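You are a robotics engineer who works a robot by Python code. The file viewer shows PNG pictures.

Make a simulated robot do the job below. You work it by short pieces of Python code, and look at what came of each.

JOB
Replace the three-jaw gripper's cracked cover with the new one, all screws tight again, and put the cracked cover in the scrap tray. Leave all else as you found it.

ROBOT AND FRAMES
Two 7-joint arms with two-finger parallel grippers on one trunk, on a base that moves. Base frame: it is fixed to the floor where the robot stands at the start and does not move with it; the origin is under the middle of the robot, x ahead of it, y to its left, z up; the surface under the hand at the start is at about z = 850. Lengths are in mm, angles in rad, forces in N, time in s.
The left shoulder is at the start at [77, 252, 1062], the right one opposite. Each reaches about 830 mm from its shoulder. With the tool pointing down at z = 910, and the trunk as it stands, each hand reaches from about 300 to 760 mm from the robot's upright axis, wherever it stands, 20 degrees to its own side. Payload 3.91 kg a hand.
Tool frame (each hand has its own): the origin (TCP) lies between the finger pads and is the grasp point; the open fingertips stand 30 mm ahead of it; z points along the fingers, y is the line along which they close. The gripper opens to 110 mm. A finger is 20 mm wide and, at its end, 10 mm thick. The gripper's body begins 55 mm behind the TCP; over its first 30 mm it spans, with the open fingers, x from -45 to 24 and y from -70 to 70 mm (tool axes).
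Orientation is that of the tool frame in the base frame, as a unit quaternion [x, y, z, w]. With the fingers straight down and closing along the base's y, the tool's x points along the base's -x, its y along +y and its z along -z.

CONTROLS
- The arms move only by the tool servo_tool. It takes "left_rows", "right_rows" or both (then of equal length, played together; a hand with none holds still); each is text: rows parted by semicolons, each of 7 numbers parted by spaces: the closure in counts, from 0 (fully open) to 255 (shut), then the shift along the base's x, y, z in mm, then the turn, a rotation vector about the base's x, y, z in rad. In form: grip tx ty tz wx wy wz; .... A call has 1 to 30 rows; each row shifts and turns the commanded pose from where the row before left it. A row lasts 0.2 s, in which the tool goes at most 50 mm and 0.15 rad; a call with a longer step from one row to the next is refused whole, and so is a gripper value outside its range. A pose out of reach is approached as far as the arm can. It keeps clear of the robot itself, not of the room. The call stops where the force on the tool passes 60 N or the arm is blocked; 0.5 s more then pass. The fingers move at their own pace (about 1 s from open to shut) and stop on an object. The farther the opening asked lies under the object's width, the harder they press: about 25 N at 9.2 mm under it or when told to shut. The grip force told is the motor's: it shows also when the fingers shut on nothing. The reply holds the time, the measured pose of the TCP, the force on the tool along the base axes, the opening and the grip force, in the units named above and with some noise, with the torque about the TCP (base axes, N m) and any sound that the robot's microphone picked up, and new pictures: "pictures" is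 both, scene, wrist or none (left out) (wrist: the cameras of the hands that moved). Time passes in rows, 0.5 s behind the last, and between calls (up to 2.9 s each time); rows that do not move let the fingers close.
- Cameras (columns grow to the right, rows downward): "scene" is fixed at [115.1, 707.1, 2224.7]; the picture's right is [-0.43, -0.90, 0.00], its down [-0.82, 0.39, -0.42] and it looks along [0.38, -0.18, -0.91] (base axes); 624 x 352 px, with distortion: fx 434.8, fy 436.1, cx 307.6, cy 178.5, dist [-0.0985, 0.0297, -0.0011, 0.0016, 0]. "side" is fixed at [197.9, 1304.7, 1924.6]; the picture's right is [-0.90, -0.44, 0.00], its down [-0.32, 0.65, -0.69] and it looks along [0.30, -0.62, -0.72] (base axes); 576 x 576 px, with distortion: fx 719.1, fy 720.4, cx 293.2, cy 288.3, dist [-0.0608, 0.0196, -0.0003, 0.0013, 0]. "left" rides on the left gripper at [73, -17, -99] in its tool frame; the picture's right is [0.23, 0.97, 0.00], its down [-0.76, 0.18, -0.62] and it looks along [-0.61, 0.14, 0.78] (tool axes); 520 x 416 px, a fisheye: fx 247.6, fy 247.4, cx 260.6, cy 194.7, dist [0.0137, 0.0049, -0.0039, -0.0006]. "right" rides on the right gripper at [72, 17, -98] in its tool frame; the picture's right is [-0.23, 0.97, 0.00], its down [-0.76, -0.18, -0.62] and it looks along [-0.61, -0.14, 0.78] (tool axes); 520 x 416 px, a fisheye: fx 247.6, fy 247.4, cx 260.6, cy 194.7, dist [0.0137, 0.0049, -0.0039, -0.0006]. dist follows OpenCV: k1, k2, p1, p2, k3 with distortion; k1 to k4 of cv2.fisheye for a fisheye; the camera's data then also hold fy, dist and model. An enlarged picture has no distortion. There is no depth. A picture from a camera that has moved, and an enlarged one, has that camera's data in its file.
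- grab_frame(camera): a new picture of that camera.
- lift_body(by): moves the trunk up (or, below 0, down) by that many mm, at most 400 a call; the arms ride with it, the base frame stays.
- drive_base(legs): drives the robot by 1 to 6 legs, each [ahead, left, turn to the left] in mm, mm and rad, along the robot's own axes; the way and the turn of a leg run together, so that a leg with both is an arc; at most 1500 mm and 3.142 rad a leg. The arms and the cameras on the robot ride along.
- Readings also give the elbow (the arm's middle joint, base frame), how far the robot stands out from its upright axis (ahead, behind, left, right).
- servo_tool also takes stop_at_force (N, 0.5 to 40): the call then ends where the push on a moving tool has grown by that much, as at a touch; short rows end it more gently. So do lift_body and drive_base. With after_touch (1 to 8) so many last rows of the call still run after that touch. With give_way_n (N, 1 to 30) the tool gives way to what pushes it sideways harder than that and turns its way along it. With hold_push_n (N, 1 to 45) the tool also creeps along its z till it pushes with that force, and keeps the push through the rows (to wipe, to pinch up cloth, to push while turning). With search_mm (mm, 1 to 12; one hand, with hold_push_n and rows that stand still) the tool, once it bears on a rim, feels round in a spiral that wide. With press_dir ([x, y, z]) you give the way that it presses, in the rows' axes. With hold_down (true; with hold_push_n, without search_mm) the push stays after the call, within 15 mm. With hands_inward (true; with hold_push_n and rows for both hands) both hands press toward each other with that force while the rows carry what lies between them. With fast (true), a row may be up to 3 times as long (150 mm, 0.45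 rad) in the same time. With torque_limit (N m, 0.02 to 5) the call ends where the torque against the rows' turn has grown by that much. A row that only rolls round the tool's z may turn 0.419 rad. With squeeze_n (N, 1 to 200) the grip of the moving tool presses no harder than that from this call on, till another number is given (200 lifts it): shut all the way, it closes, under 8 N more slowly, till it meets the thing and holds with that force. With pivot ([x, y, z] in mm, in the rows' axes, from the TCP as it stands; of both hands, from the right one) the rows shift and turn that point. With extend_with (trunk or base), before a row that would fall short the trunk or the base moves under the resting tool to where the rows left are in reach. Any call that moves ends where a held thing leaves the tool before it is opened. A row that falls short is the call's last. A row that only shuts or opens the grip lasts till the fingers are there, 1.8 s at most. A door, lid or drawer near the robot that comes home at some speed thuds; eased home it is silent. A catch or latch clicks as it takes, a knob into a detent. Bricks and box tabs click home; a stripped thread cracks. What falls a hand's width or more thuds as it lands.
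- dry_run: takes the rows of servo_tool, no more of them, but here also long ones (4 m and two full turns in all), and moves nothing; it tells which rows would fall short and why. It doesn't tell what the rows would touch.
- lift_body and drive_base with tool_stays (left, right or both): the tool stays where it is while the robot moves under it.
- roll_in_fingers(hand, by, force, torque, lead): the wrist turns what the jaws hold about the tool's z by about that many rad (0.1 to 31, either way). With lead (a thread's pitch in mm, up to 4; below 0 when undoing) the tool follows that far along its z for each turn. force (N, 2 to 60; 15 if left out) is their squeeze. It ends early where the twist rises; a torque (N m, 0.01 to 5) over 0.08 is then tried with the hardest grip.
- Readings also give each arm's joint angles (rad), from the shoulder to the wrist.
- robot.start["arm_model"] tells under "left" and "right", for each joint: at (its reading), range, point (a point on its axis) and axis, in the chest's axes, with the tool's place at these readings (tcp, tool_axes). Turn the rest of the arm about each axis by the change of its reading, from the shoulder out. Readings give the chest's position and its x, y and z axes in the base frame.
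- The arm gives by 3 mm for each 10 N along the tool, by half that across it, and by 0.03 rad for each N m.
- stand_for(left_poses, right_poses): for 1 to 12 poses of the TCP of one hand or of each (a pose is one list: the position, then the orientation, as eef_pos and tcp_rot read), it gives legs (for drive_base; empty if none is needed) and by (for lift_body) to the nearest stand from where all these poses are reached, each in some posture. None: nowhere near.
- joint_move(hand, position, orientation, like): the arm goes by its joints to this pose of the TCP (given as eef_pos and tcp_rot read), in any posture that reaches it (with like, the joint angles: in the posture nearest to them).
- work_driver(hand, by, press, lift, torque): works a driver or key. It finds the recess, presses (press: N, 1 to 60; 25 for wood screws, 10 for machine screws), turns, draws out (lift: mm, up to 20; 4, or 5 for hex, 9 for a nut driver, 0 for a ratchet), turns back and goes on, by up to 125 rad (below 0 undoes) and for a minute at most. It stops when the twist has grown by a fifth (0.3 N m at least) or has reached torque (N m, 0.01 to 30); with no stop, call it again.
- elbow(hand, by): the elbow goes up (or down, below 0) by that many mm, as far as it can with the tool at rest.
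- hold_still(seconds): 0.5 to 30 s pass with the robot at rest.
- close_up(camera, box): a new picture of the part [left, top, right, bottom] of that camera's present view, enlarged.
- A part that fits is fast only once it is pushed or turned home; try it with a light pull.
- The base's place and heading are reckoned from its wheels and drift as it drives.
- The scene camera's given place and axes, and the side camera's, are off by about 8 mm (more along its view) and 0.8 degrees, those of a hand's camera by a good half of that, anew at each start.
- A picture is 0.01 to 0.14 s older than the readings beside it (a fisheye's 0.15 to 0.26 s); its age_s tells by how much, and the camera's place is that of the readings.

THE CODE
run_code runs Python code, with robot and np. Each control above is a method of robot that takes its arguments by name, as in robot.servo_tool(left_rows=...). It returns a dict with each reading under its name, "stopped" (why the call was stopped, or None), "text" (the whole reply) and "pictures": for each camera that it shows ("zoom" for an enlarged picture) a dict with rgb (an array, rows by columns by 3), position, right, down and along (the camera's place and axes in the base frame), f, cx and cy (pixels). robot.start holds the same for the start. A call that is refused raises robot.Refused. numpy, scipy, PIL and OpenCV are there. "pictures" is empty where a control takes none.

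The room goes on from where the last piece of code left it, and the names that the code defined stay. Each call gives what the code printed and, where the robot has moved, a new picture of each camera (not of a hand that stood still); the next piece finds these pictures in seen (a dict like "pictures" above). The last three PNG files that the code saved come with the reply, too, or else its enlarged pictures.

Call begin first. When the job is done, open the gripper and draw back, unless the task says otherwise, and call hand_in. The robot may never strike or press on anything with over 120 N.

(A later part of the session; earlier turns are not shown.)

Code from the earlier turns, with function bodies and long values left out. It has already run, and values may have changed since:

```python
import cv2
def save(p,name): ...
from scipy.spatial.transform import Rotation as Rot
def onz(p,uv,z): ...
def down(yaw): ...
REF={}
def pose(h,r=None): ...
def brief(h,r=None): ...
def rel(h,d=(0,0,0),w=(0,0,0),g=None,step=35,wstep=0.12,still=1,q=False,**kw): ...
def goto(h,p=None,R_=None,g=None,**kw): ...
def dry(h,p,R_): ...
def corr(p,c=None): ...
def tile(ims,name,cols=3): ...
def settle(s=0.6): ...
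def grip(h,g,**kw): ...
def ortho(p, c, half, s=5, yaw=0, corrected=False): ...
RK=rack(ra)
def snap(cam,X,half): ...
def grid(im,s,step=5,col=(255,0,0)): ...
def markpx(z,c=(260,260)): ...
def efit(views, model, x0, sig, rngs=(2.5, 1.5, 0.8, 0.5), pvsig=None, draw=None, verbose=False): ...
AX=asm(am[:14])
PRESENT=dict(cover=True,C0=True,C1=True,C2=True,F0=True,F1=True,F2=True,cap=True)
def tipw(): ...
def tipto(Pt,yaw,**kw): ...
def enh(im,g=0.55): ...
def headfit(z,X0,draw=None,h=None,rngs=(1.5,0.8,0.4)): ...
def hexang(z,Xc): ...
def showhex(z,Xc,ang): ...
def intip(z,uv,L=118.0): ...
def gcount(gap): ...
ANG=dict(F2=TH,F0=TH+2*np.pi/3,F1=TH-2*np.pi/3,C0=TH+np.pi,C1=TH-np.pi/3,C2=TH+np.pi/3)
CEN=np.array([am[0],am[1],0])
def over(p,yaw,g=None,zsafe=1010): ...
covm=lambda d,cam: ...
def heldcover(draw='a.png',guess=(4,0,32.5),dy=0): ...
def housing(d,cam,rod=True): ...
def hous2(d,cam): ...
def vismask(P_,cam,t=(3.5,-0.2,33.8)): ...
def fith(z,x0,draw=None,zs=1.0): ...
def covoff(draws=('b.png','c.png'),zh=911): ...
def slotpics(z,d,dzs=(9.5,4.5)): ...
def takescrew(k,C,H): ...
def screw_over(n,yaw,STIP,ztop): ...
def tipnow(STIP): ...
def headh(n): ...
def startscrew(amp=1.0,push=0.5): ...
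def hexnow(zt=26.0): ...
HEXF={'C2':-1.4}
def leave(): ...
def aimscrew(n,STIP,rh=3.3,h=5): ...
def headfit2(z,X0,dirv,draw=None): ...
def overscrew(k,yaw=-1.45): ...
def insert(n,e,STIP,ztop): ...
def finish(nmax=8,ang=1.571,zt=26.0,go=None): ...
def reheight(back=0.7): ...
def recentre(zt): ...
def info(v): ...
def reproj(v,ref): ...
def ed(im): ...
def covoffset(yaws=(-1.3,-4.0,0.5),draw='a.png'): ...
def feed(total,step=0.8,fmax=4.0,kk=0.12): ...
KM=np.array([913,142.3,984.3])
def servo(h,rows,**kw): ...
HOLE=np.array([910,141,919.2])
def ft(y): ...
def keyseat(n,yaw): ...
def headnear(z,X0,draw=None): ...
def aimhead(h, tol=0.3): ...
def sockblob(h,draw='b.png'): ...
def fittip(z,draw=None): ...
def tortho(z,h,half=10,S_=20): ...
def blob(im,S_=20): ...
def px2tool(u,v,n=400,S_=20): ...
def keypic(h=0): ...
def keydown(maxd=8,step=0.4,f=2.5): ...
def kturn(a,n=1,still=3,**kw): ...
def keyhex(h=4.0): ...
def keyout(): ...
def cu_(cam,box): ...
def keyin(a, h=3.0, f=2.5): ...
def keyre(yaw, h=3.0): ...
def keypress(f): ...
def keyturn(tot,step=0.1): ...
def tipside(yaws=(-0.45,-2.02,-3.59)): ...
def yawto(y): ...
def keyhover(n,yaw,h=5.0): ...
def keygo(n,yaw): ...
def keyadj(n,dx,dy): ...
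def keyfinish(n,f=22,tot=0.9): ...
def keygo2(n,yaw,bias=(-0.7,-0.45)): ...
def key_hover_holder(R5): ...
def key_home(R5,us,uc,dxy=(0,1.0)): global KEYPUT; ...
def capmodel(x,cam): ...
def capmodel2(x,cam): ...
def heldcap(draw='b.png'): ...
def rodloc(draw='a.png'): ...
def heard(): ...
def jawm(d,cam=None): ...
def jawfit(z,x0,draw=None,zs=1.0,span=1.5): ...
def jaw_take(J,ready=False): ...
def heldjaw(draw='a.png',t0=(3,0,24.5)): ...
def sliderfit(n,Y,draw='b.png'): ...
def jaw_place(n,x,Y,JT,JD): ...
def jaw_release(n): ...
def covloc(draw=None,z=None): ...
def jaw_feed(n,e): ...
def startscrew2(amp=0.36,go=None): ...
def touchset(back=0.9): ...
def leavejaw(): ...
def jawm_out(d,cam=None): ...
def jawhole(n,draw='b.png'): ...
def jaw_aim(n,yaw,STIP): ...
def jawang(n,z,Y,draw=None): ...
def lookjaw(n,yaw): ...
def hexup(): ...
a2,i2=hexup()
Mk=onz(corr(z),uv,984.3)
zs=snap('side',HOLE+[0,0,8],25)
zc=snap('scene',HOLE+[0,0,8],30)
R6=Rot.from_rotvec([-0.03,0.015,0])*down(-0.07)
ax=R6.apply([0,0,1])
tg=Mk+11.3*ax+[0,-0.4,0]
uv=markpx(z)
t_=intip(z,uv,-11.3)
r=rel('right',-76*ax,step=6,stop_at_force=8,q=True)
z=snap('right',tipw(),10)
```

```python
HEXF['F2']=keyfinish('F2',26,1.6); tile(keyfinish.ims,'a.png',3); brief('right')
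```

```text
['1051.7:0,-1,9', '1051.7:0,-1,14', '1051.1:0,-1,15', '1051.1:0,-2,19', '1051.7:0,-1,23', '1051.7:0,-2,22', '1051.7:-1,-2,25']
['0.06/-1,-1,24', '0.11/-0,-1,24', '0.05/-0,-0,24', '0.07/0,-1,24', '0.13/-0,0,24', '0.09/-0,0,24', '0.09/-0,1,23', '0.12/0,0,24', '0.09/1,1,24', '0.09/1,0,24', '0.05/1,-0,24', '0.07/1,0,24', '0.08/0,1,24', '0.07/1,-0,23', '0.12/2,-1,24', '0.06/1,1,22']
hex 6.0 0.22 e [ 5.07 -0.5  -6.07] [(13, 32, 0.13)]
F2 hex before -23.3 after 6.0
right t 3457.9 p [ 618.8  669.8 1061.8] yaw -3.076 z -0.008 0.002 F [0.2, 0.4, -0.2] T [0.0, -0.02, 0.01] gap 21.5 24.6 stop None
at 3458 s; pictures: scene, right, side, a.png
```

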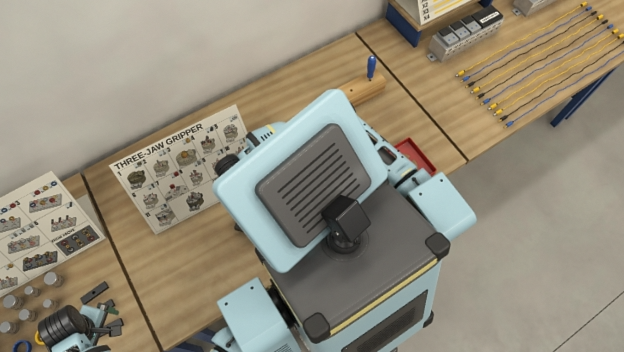

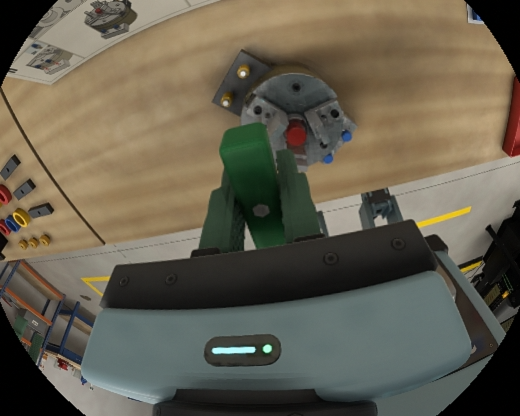

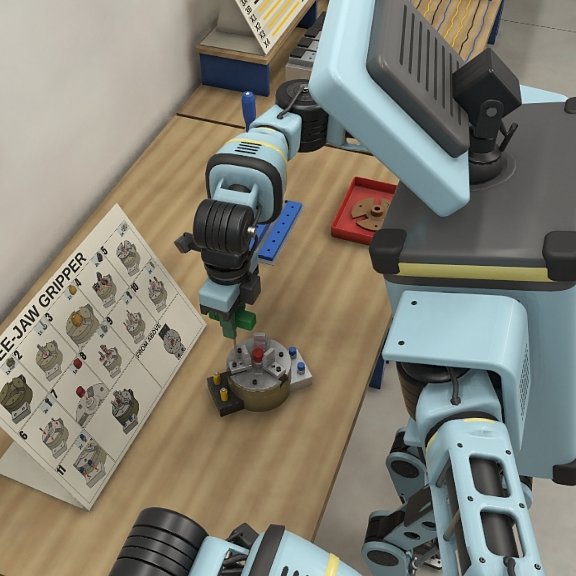

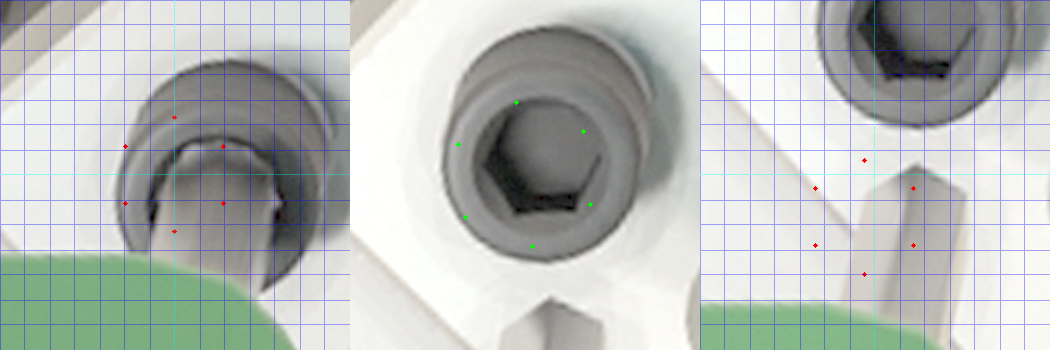

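```python
TIP=np.array([1.2,-0.7,118.])
def keyhex(h=4.0):
    z=snap('right',tipw()-[0,0,h],12); im=tortho(z,h,11); u,v=blob(im); t=px2tool(u,v,440); p,R_=z['tcp']; c=p+R_.apply(TIP+[t[0],t[1],0])-[0,0,h]; best=None
    for sx in (-1,0,1):
        for sy in (-1,0,1):
            H=headfit(z,c+R_.apply([sx,sy,0]),rngs=(0.6,0.35))
            if best is None or efit.info[0][0]>best[0]: best=(efit.info[0][0],H)
    H=best[1]; a,s=hexang(z,H); keyhex.im=showhex(z,H,a); keyhex.e=H-tipw(); print('hex %.1f %.2f'%(np.degrees(a),s),'e',keyhex.e,best[0]); return a
a=keyhover('F2',np.radians(-25-60)); tile([keyhex.im,keypic(5)],'a.png')
```

```text
hex -25.4 0.38 e [-2.49  6.43 -4.65] 31
at 3464 s; pictures: scene, right, side, a.png
```

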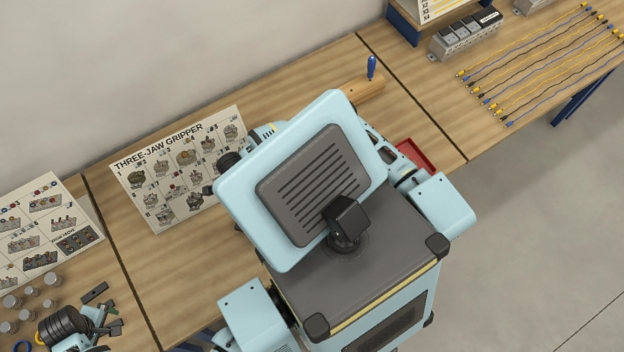

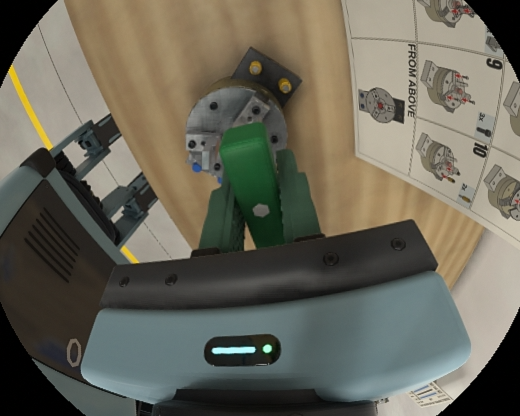

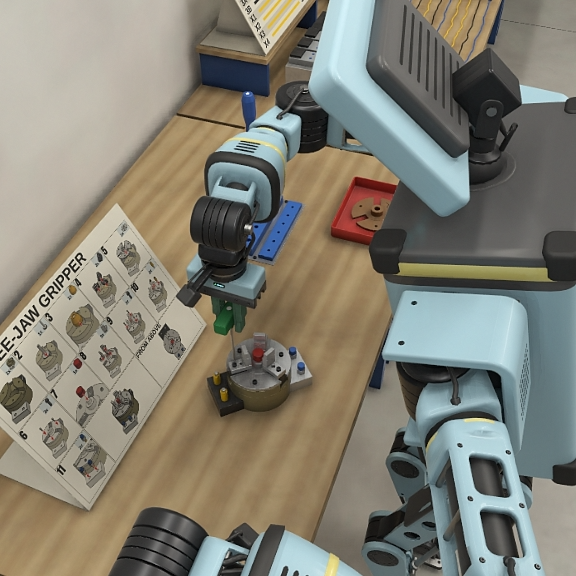

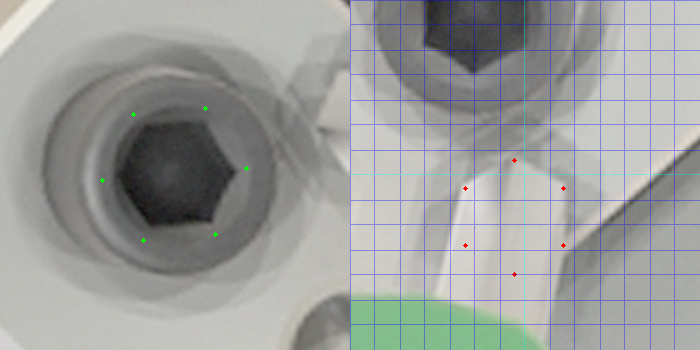

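```python
dep=keygo2('F2',np.radians(-25.4-60),bias=(-0.3,0)); ims=keygo.ims
if dep>2.2: HEXF['F2']=keyfinish('F2',26,0.7); ims=ims+keyfinish.ims
tile(ims,'a.png',3)
```

```text
hex -25.7 0.36 e [-1.61  6.09 -5.  ] 31
['0.7:0,1,-0.8', '1.4:-1,1,-0.8', '2.1:1,0,-0.1', '2.8:-0,0,-0.9', '3.5:-1,-1,1.9', '4.2:0,-1,2.4', '4.9:-0,-1,2.9', '5.6:-0,0,-0.8', '6.3:-1,-1,2.3', '7.0:0,0,2.6', '7.7:-0,-0,5.4', '8.4:1,-1,4.9', '9.1:0,-1,7.4']
tip below head top 3.251954778410891 went 9.1
['1051.5:0,-1,8', '1052.6:1,-1,13', '1052.6:1,-1,18', '1052.5:0,-1,19', '1052.5:0,-1,23', '1052.5:0,-2,22', '1052.5:1,-2,24', '1052.5:1,-2,23', '1052.5:1,-1,26']
['0.09/-0,-2,26', '0.09/-0,-2,26', '0.11/-1,-1,26', '0.07/-1,-3,26', '0.07/0,-2,26', '0.11/0,-2,26', '-0.02/-0,-2,25']
hex -28.0 0.34 e [ 2.33  4.06 -4.27] 31
F2 hex before -25.7 after -28.0
at 3496 s; pictures: scene, right, side, a.png
```

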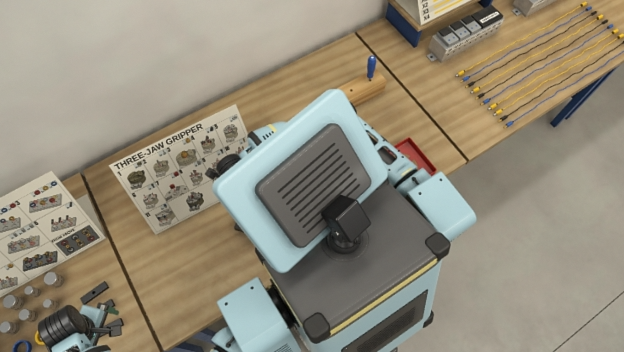

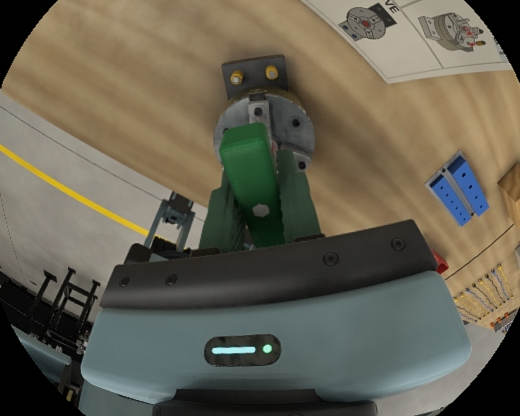

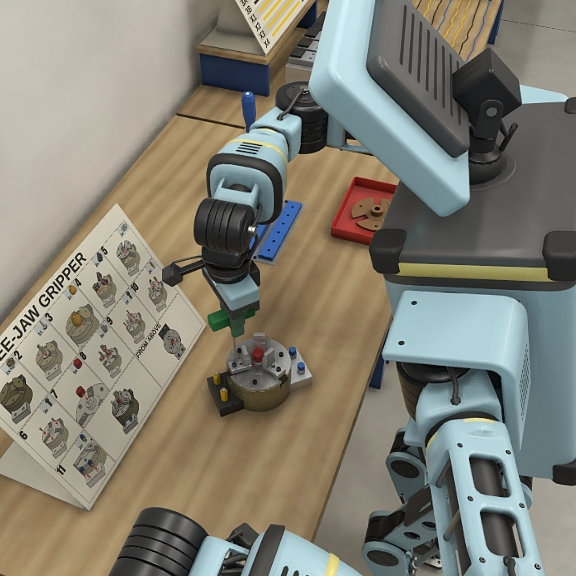

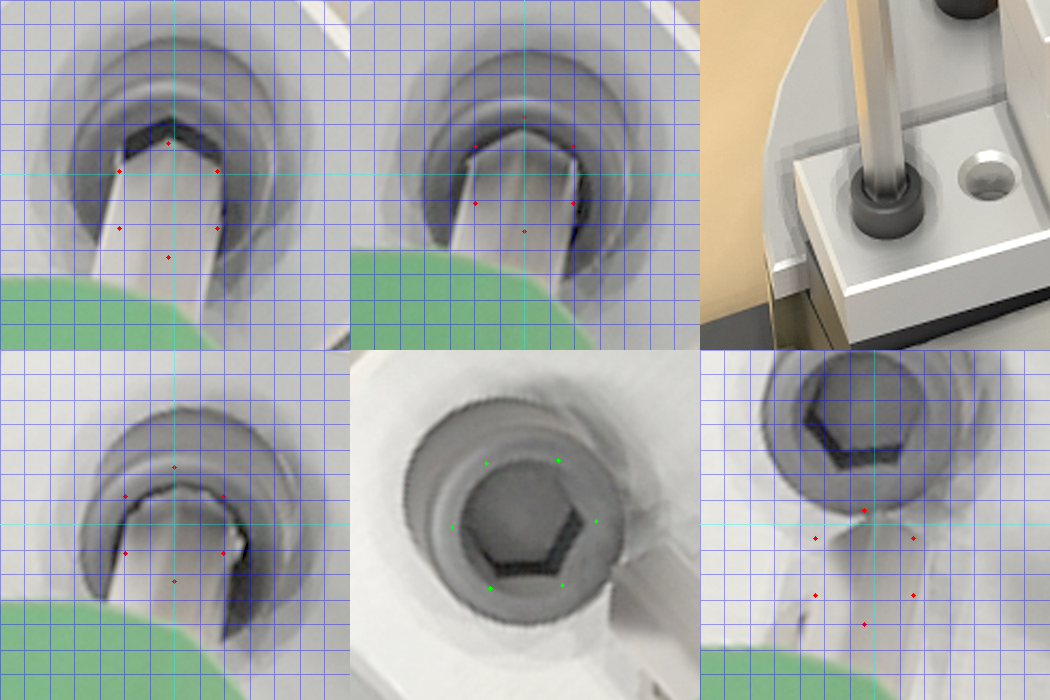

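```python
dep=keygo2('F0',np.radians(-28),bias=(-0.1,0)); ims=keygo.ims
if 2.2<dep<5.2: HEXF['F0']=keyfinish('F0',26,0.8); ims=ims+keyfinish.ims
tile(ims,'a.png',3)
```

```text
hex 28.9 0.14 e [ 5.3   0.2  -4.38] 12
['0.7:0,-0,-0.2', '1.4:0,-1,-1.1', '2.1:0,0,-0.6', '2.8:-0,0,-0.4', '3.5:0,0,-1.5', '4.2:-1,-0,-0.2', '4.9:0,-0,-0.4', '5.6:1,0,-0.3', '6.3:0,0,-0.6', '7.0:0,0,-1.2', '7.7:-0,0,2.5', '8.4:-0,0,2.3', '9.1:0,0,2.9', '9.8:0,-0,5.5', '10.5:0,-0,7.5']
tip below head top 5.243697935907107 went 10.499999999999998
at 3516 s; pictures: scene, right, side, a.png
```

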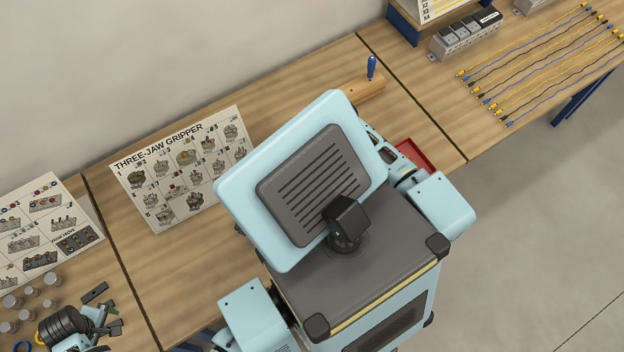

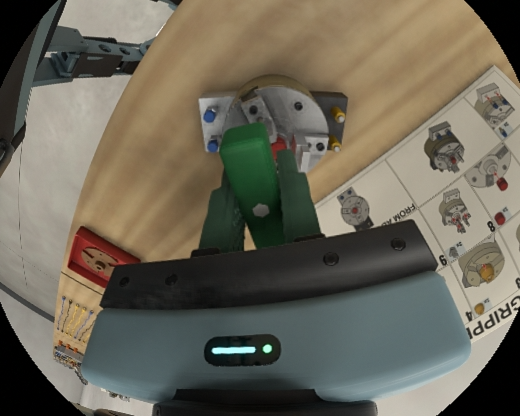

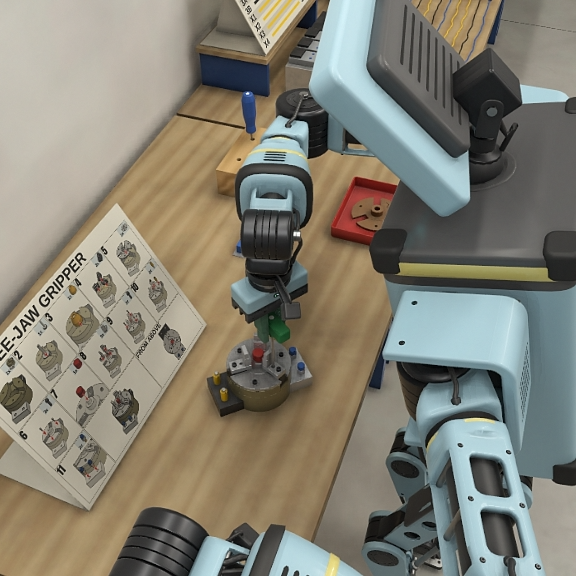

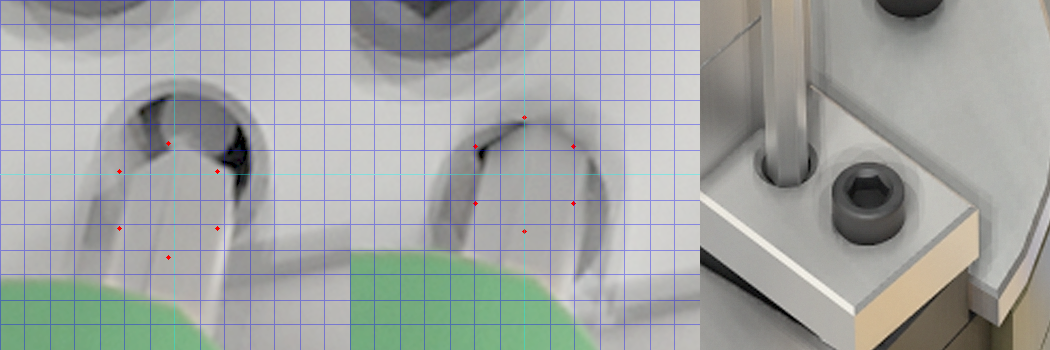

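```python
rel('right',[0,0,14],step=3,q=True,still=2)
def blob(im,S_=20,c=None,rad=4.0):
    g=cv2.GaussianBlur(np.log(im.astype(np.float32).mean(2)+5),(0,0),2); n=int(2*3.9*S_)|1; yy,xx=np.mgrid[:n,:n]-(n-1)/2; r=np.hypot(xx,yy)/S_
    K=(r<2.0)/(r<2.0).sum()-((r>2.7)&(r<3.8))/((r>2.7)&(r<3.8)).sum(); resp=cv2.filter2D(g,-1,K.astype(np.float32))
    m=(im.shape[0]-1)/2; c=(m,m-6*S_) if c is None else c; V_,U_=np.mgrid[:im.shape[0],:im.shape[1]]; resp[np.hypot(U_-c[0],V_-c[1])>rad*S_]=9
    j=np.unravel_index(resp.argmin(),resp.shape); return j[1],j[0]
dep=keygo2('F0',np.radians(-28),bias=(-0.1,0)); ims=keygo.ims
if 2.2<dep<4.8 and abs((keygo.a+28+30)%60-30)<8: HEXF['F0']=keyfinish('F0',26,0.8); ims=ims+keyfinish.ims
tile(ims,'a.png',3)
```

```text
hex -28.4 0.36 e [-3.79  2.73 -5.38] 30
['0.7:-0,0,-0.2', '1.4:1,0,-0.2', '2.1:0,-0,-0.9', '2.8:0,-0,-0.2', '3.5:0,-1,3.2', '4.2:-0,-1,3.0', '4.9:-1,0,0.0', '5.6:-0,0,1.1', '6.3:0,-0,0.3', '7.0:-0,-1,2.0', '7.7:0,-0,2.9', '8.4:0,-1,5.2', '9.1:1,-0,7.8']
tip below head top 2.846327163893875 went 9.1
['1051.9:0,-2,10', '1051.9:-1,-2,15', '1051.9:1,-1,17', '1051.9:-0,-2,22', '1051.9:-0,-2,22', '1051.9:1,-2,24', '1051.9:0,-1,26']
['0.08/1,-2,27', '0.08/0,-2,26', '0.10/0,-2,26', '0.11/-1,-2,27', '0.08/-0,-2,26', '0.10/0,-1,24', '0.10/-0,-3,26', '0.13/-0,-1,27']
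hex 29.5 0.32 e [-1.43  5.33 -4.36] 31
F0 hex before -28.4 after 29.5
at 3548 s; pictures: scene, right, side, a.png
```

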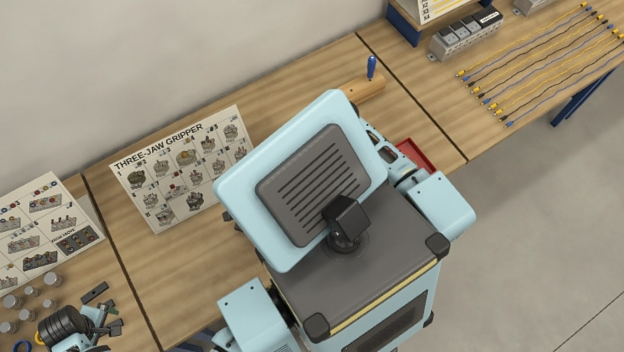

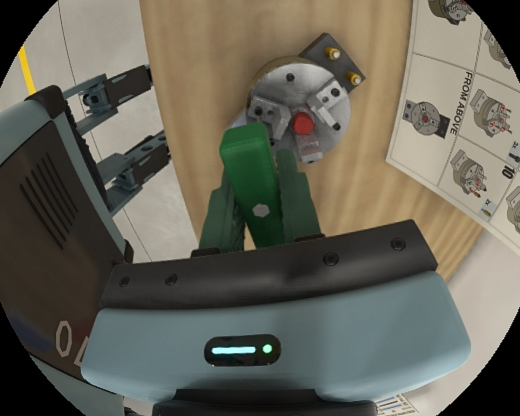

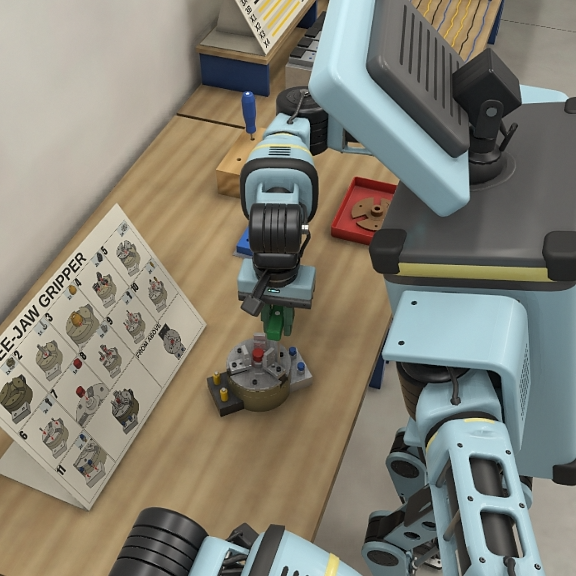

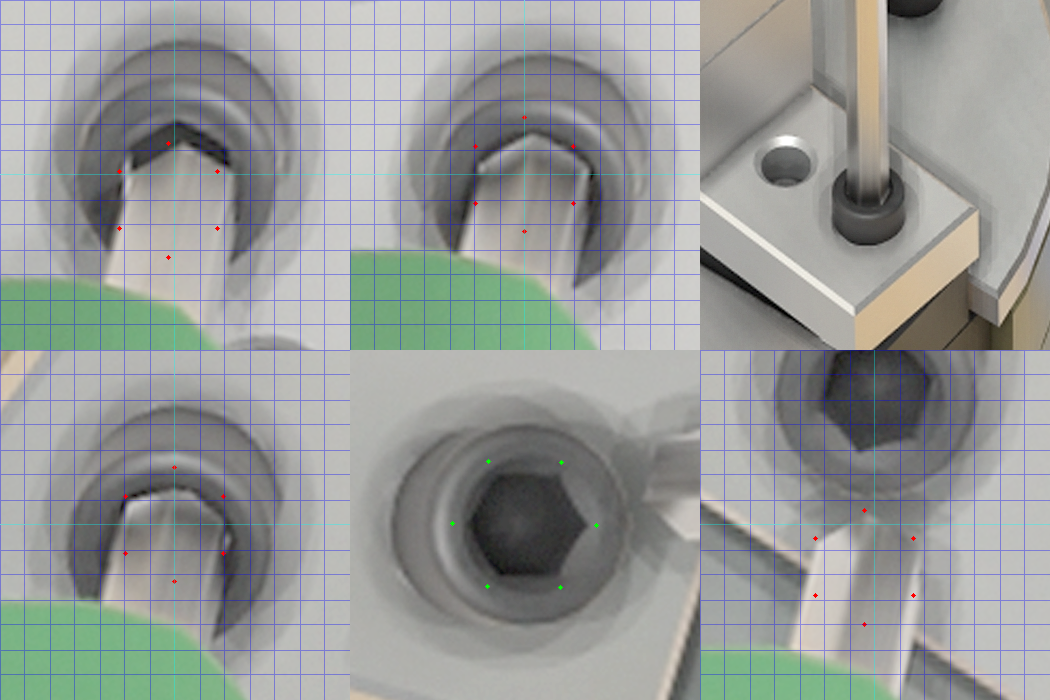

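```python
TIP=np.array([1.2,-0.45,118.])
dep=keygo2('F1',np.radians(-27-120),bias=(-0.1,0)); ims=keygo.ims
if 2.0<dep<4.8 and abs((keygo.a+27+30)%60-30)<8: HEXF['F1']=keyfinish('F1',26,0.8); ims=ims+keyfinish.ims
tile(ims,'a.png',3)
```

```text
hex -25.7 0.31 e [ 6.21  3.92 -5.47] 30
['0.7:1,-0,-1.1', '1.4:0,-0,-0.5', '2.1:0,-0,-1.0', '2.8:-0,-1,-1.1', '3.5:-0,-0,-1.1', '4.2:-0,1,0.3', '4.9:0,0,2.7', '5.6:-1,0,2.6', '6.3:0,0,5.1', '7.0:-0,-1,6.7', '7.7:-0,-1,8.9']
tip below head top 0.5366531487749171 went 7.700000000000001
at 3565 s; pictures: scene, right, side, a.png
```

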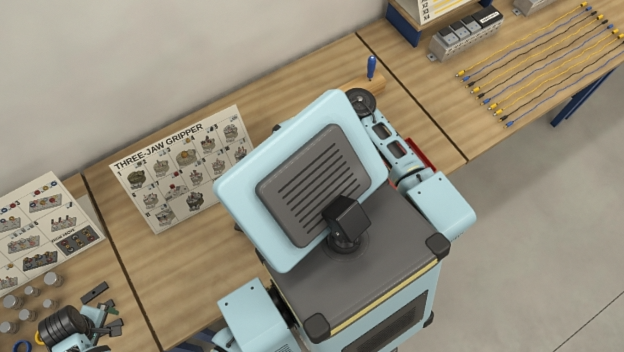

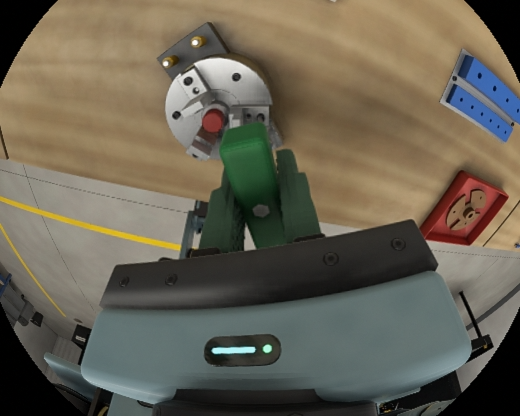

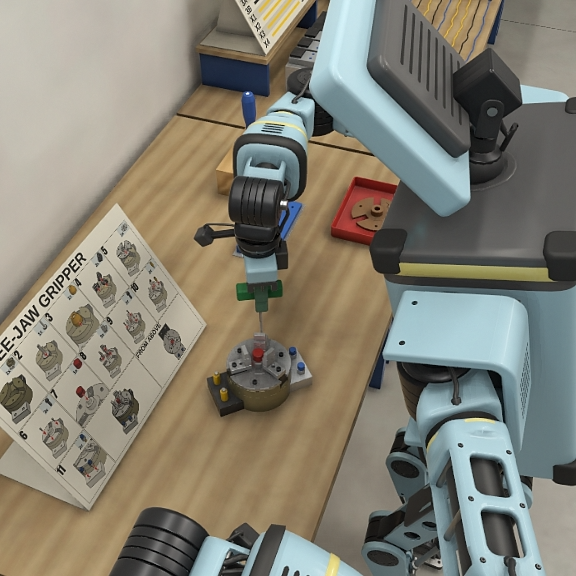

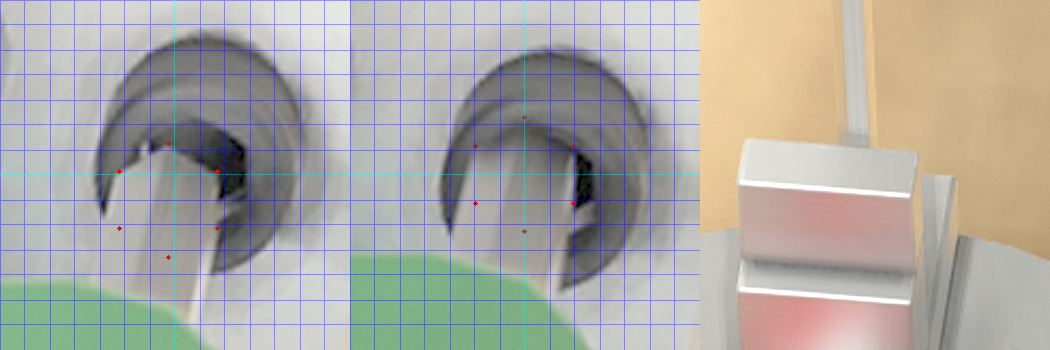

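```python
keyadj('F1',-0.6,0.75); ims=keygo.ims; dep=AX['F1'][2]-tipw()[2]
if 2.0<dep<4.8: HEXF['F1']=keyfinish('F1',26,0.8); ims=ims+keyfinish.ims
tile(ims,'a.png',3)
```

```text
['0.7:-0,0,-0.4', '1.4:1,0,-0.7', '2.1:0,1,-0.9', '2.8:0,-0,-0.6', '3.5:-0,-1,1.2', '4.2:0,-0,2.9', '4.9:-1,-0,2.8', '5.6:0,0,4.5', '6.3:0,-0,5.3', '7.0:-1,-0,8.1']
tip below head top 3.3457046409165514 went 7.000000000000001
['1051.4:-0,-1,9', '1051.4:0,-1,15', '1051.4:0,-1,18', '1051.4:-1,-2,21', '1051.4:-1,-2,23', '1051.4:0,-3,23', '1051.4:-0,-2,25']
['0.09/0,-1,25', '0.06/-1,-1,25', '0.09/-0,-2,25', '0.10/-1,-2,25', '0.11/-1,-2,25', '0.06/-1,-1,25', '0.04/-1,-2,25', '0.08/-0,-2,25']
hex -25.8 0.37 e [ 5.87 -1.06 -4.79] 30
F1 hex before -25.7 after -25.8
at 3591 s; pictures: scene, right, side, a.png
```

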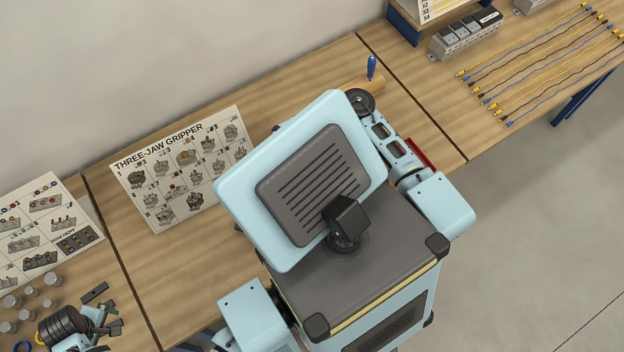

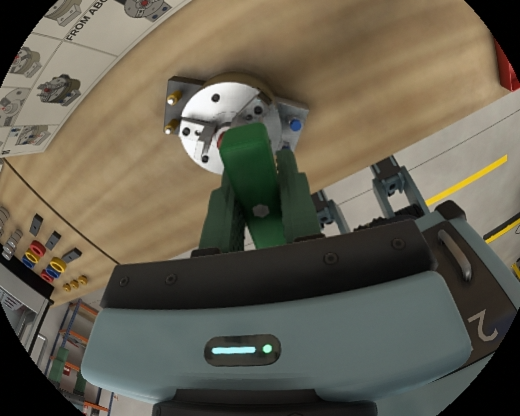

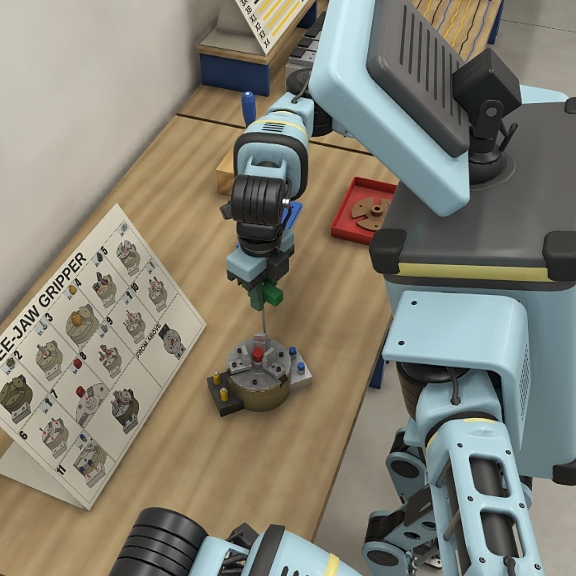

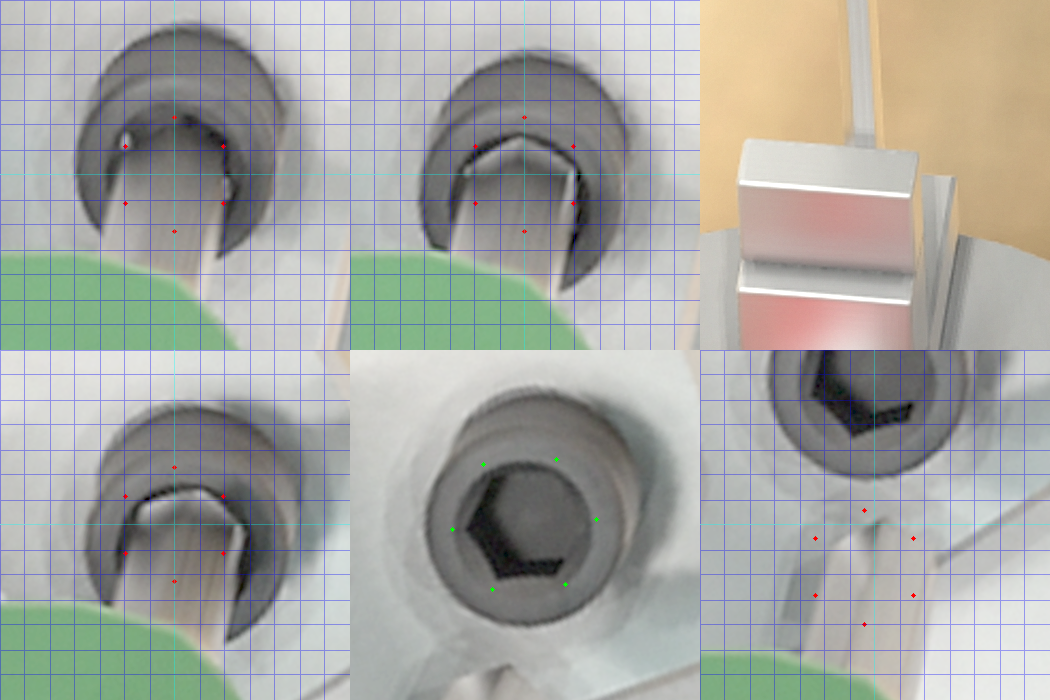

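```python
TIP=np.array([1.0,-0.1,118.]); R5=Rot.from_rotvec([0,0.02,0])*down(0.0); zs,zc=key_hover_holder(R5); dry('right',pose('right')[0]+R5.apply([0,0,77]),R5)
```

```text
every row is in reach
right t 3601.9 p [ 914.   141.6 1049.7] yaw 0.002 z -0.018 -0.000 F [-0.4, -0.4, -1.3] T [0.02, -0.03, 0.01] gap 21.5 24.7 stop None
[281.41 262.78] [292.9  331.24]
every row is in reach
at 3602 s; pictures: scene, right, side, a.png
```

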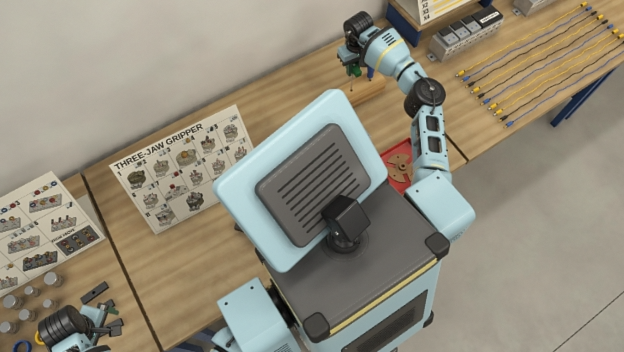

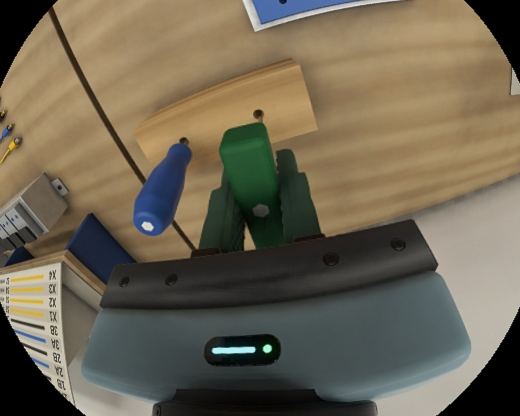

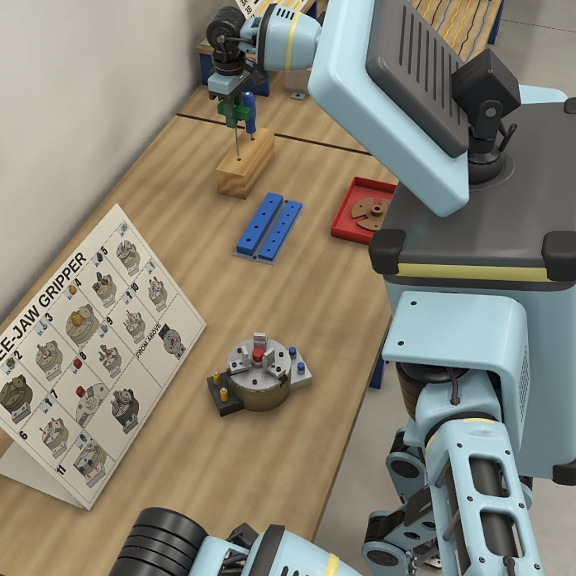

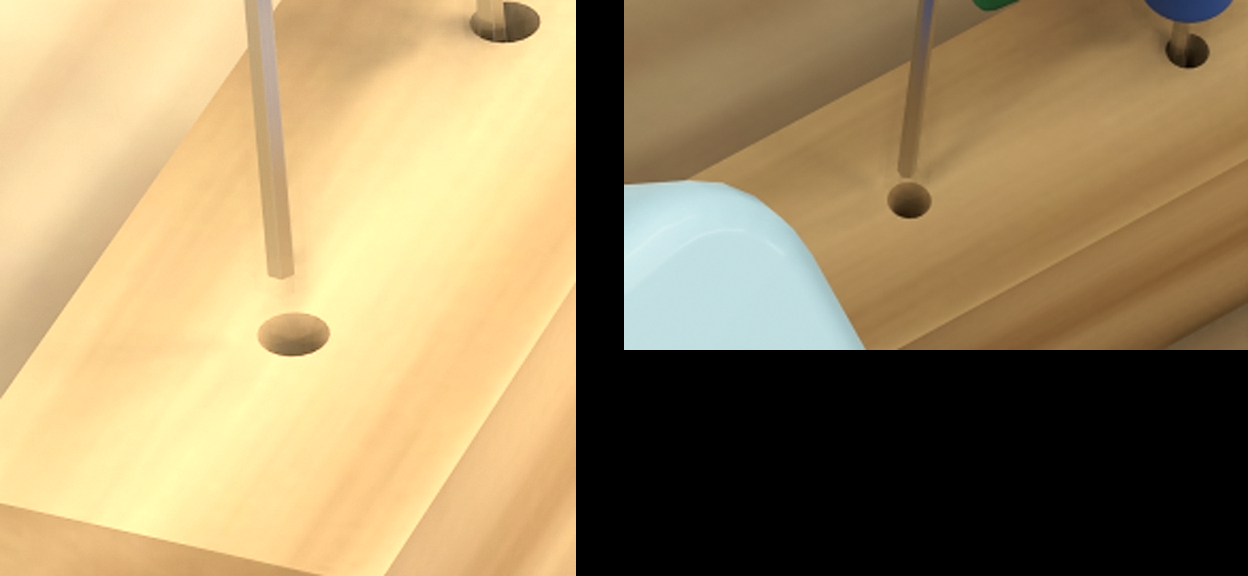

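```python
key_home(R5,(281,272),(283,173),dxy=(0.8,0))
ims=[]; DA={}
for n,yw in (('F1',-4.0),('F2',-2.29),('F0',-0.19)): im,DA[n]=lookjaw(n,yw); ims.append(im)
tile(ims,'b.png'); z_=snap('side',[915,120,960],80); tile([reproj(REF['side_tool'],z_),z_],'a.png')
```

```text
[ -0.11  -1.89 -12.24]
right t 3608.8 p [912.8 139.5 972.5] yaw 0.002 z -0.024 0.002 F [-0.7, 0.1, 1.1] T [0.0, 0.01, -0.02] gap 21.5 25.1 stop stopped in row 28 (right hand): the force on the tool changed by as much as was asked; the commanded pose now lies on the row's line, as far along as the tool got
   > right joints allow a turn about the tool's z of: [5.934, 0.0]
   > stopped in row 28 (right hand): the force on the tool changed by as much as was asked; the commanded pose now lies on the row's line, as far along as the tool got
right t 3609.3 p [912.9 139.5 972.5] yaw 0.002 z -0.026 0.004 F [-0.7, 0.5, 0.7] T [0.02, 0.02, 0.02] gap 21.5 25.0 stop None
cov [596.21 638.   915.44   0.86] 0.8599 [(97, 144, 0.11)]
F1 off [ 0.33 -0.2 ] dang 0.010 [(44, 50, 0.03)]
cov [597.15 638.81 916.64   0.86] 0.8593 [(102, 144, 0.08)]
F2 off [-0.03 -0.49] dang -0.062 [(38, 50, 0.02)]
cov [598.14 638.7  916.34   0.86] 0.8596 [(92, 144, 0.08)]
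F0 off [ 0.09 -0.42] dang -0.103 [(37, 50, 0.03)]
at 3633 s; pictures: scene, right, side, b.png, a.png
```

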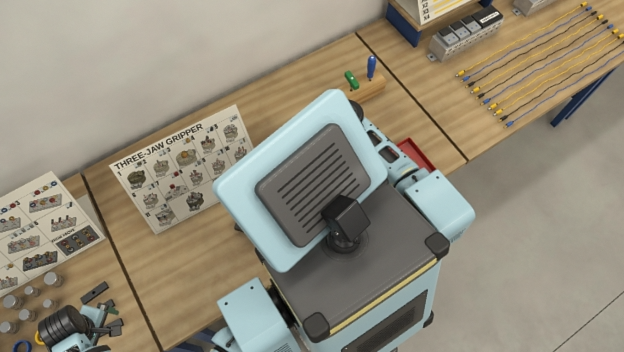

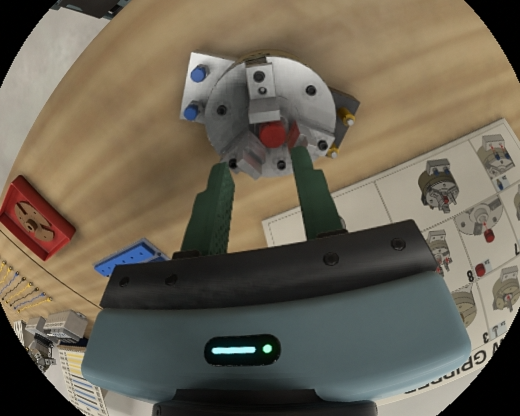

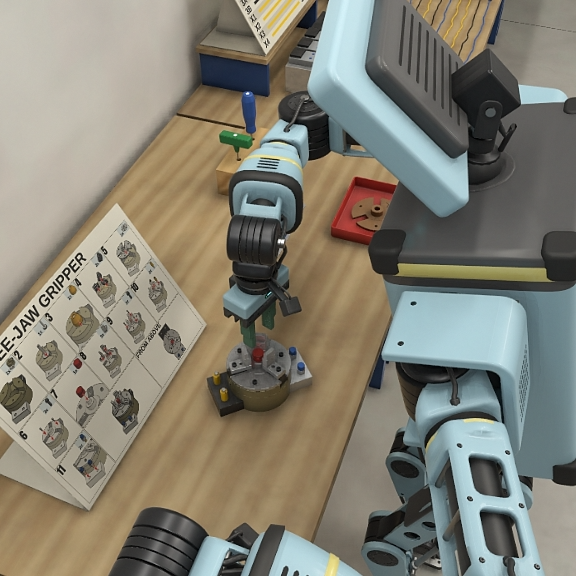

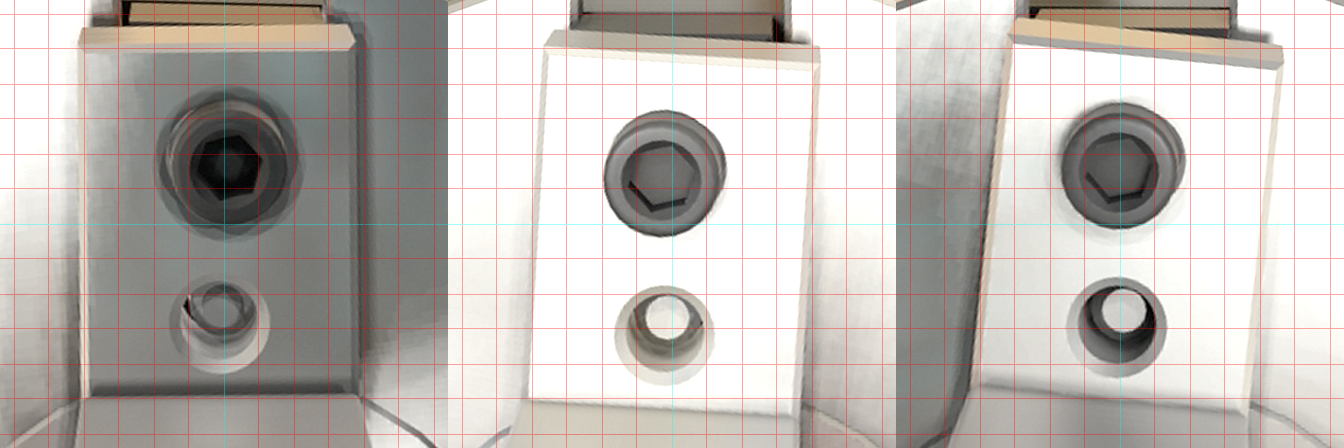

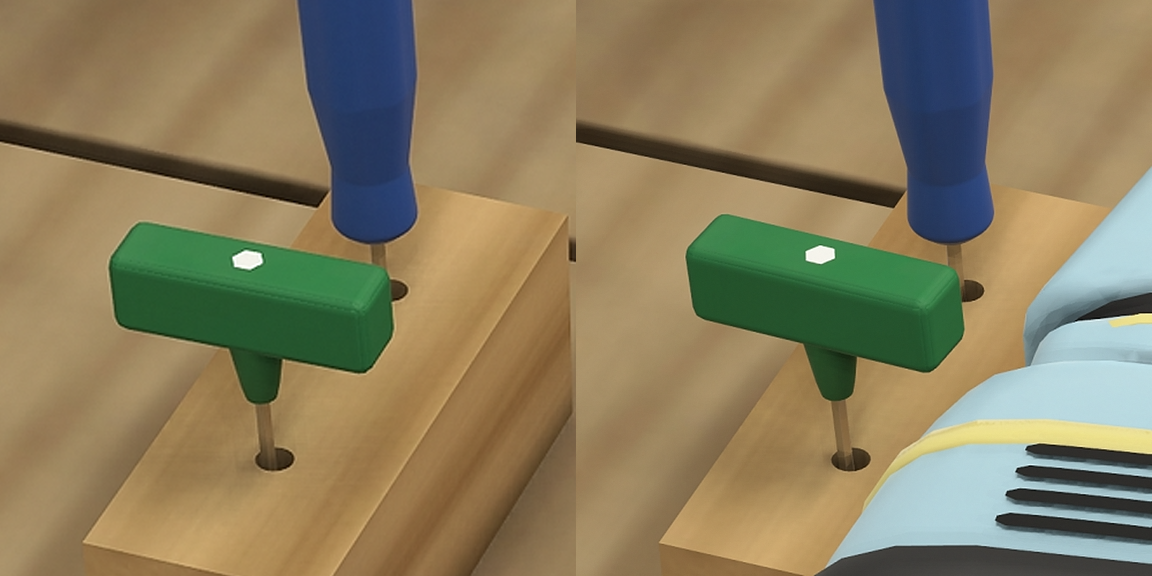

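```python
print(CEN,ANG,AX)
r=robot.grab_frame(camera='right')
print(r['text'][:1500])
```

```text
[596.62 638.75   0.  ] {'F2': np.float64(0.854565048315479), 'F0': np.float64(2.9489601507086745), 'F1': np.float64(-1.2398300540777163), 'C0': np.float64(3.996157701905272), 'C1': np.float64(-0.19263250288111866), 'C2': np.float64(1.9017625995120766)} {'F2': array([626.18, 672.71, 936.75]), 'F0': array([552.43, 647.37, 936.75]), 'F1': array([611.25, 596.17, 936.75]), 'C0': array([568.37, 606.29, 921.81]), 'C1': array([638.86, 630.51, 921.81]), 'C2': array([582.64, 679.44, 921.81]), 'cap': array([596.62, 638.75, 947.47]), 'B0': array([534.34, 596.15, 896.69]), 'B1': array([563.01, 571.19, 896.69]), 'S0': array([630.22, 706.31, 904.55]), 'S1': array([658.9 , 681.35, 904.55])}
taken
at 3633 s; pictures: none, as the robot has not moved
```

```python
from PIL import Image
z=robot.close_up(camera='right',box=[130,80,400,330])['pictures']['zoom']['rgb']
Image.fromarray(z).save('a.png')
s=snap('side',np.array([596.8,638.2,930]),110)
Image.fromarray(s['rgb']).save('b.png')
s0=REF['side_asm']
Image.fromarray(s0['rgb']).save('c.png')
brief('right')
```

```text
right t 3632.9 p [ 600.1  628.6 1010.6] yaw -0.192 z -0.000 -0.004 F [-0.2, 0.0, 0.6] T [0.01, -0.01, -0.01] gap 39.3 0.2 stop None
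at 3633 s; pictures: a.png, b.png, c.png
```

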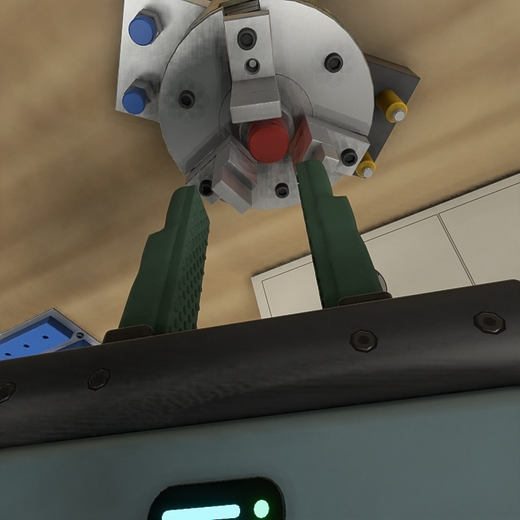

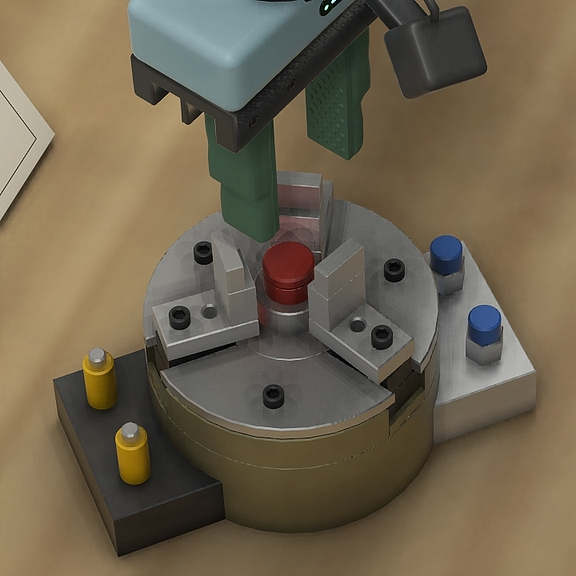

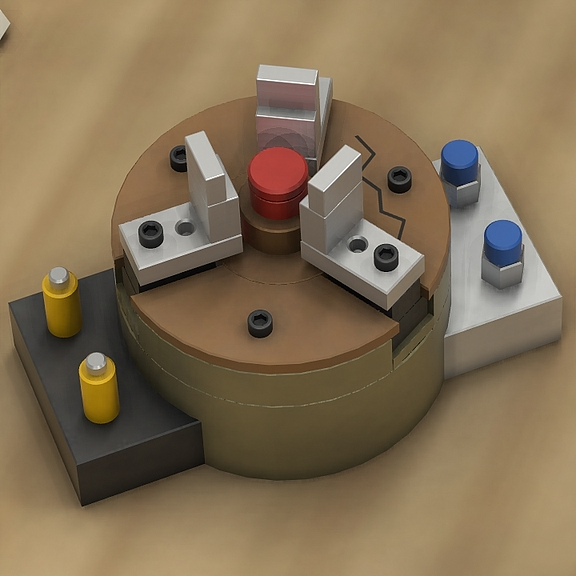

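```python
im,da=lookjaw('F0',-0.19)
save(im,'a.png') if False else None
Image.fromarray(np.asarray(im)).save('a.png')
```

```text
cov [595.51 638.99 916.68   0.86] 0.8597 [(84, 144, 0.07)]
F0 off [ 0.02 -0.47] dang -0.103 [(37, 50, 0.02)]
at 3635 s; pictures: scene, side, a.png
```

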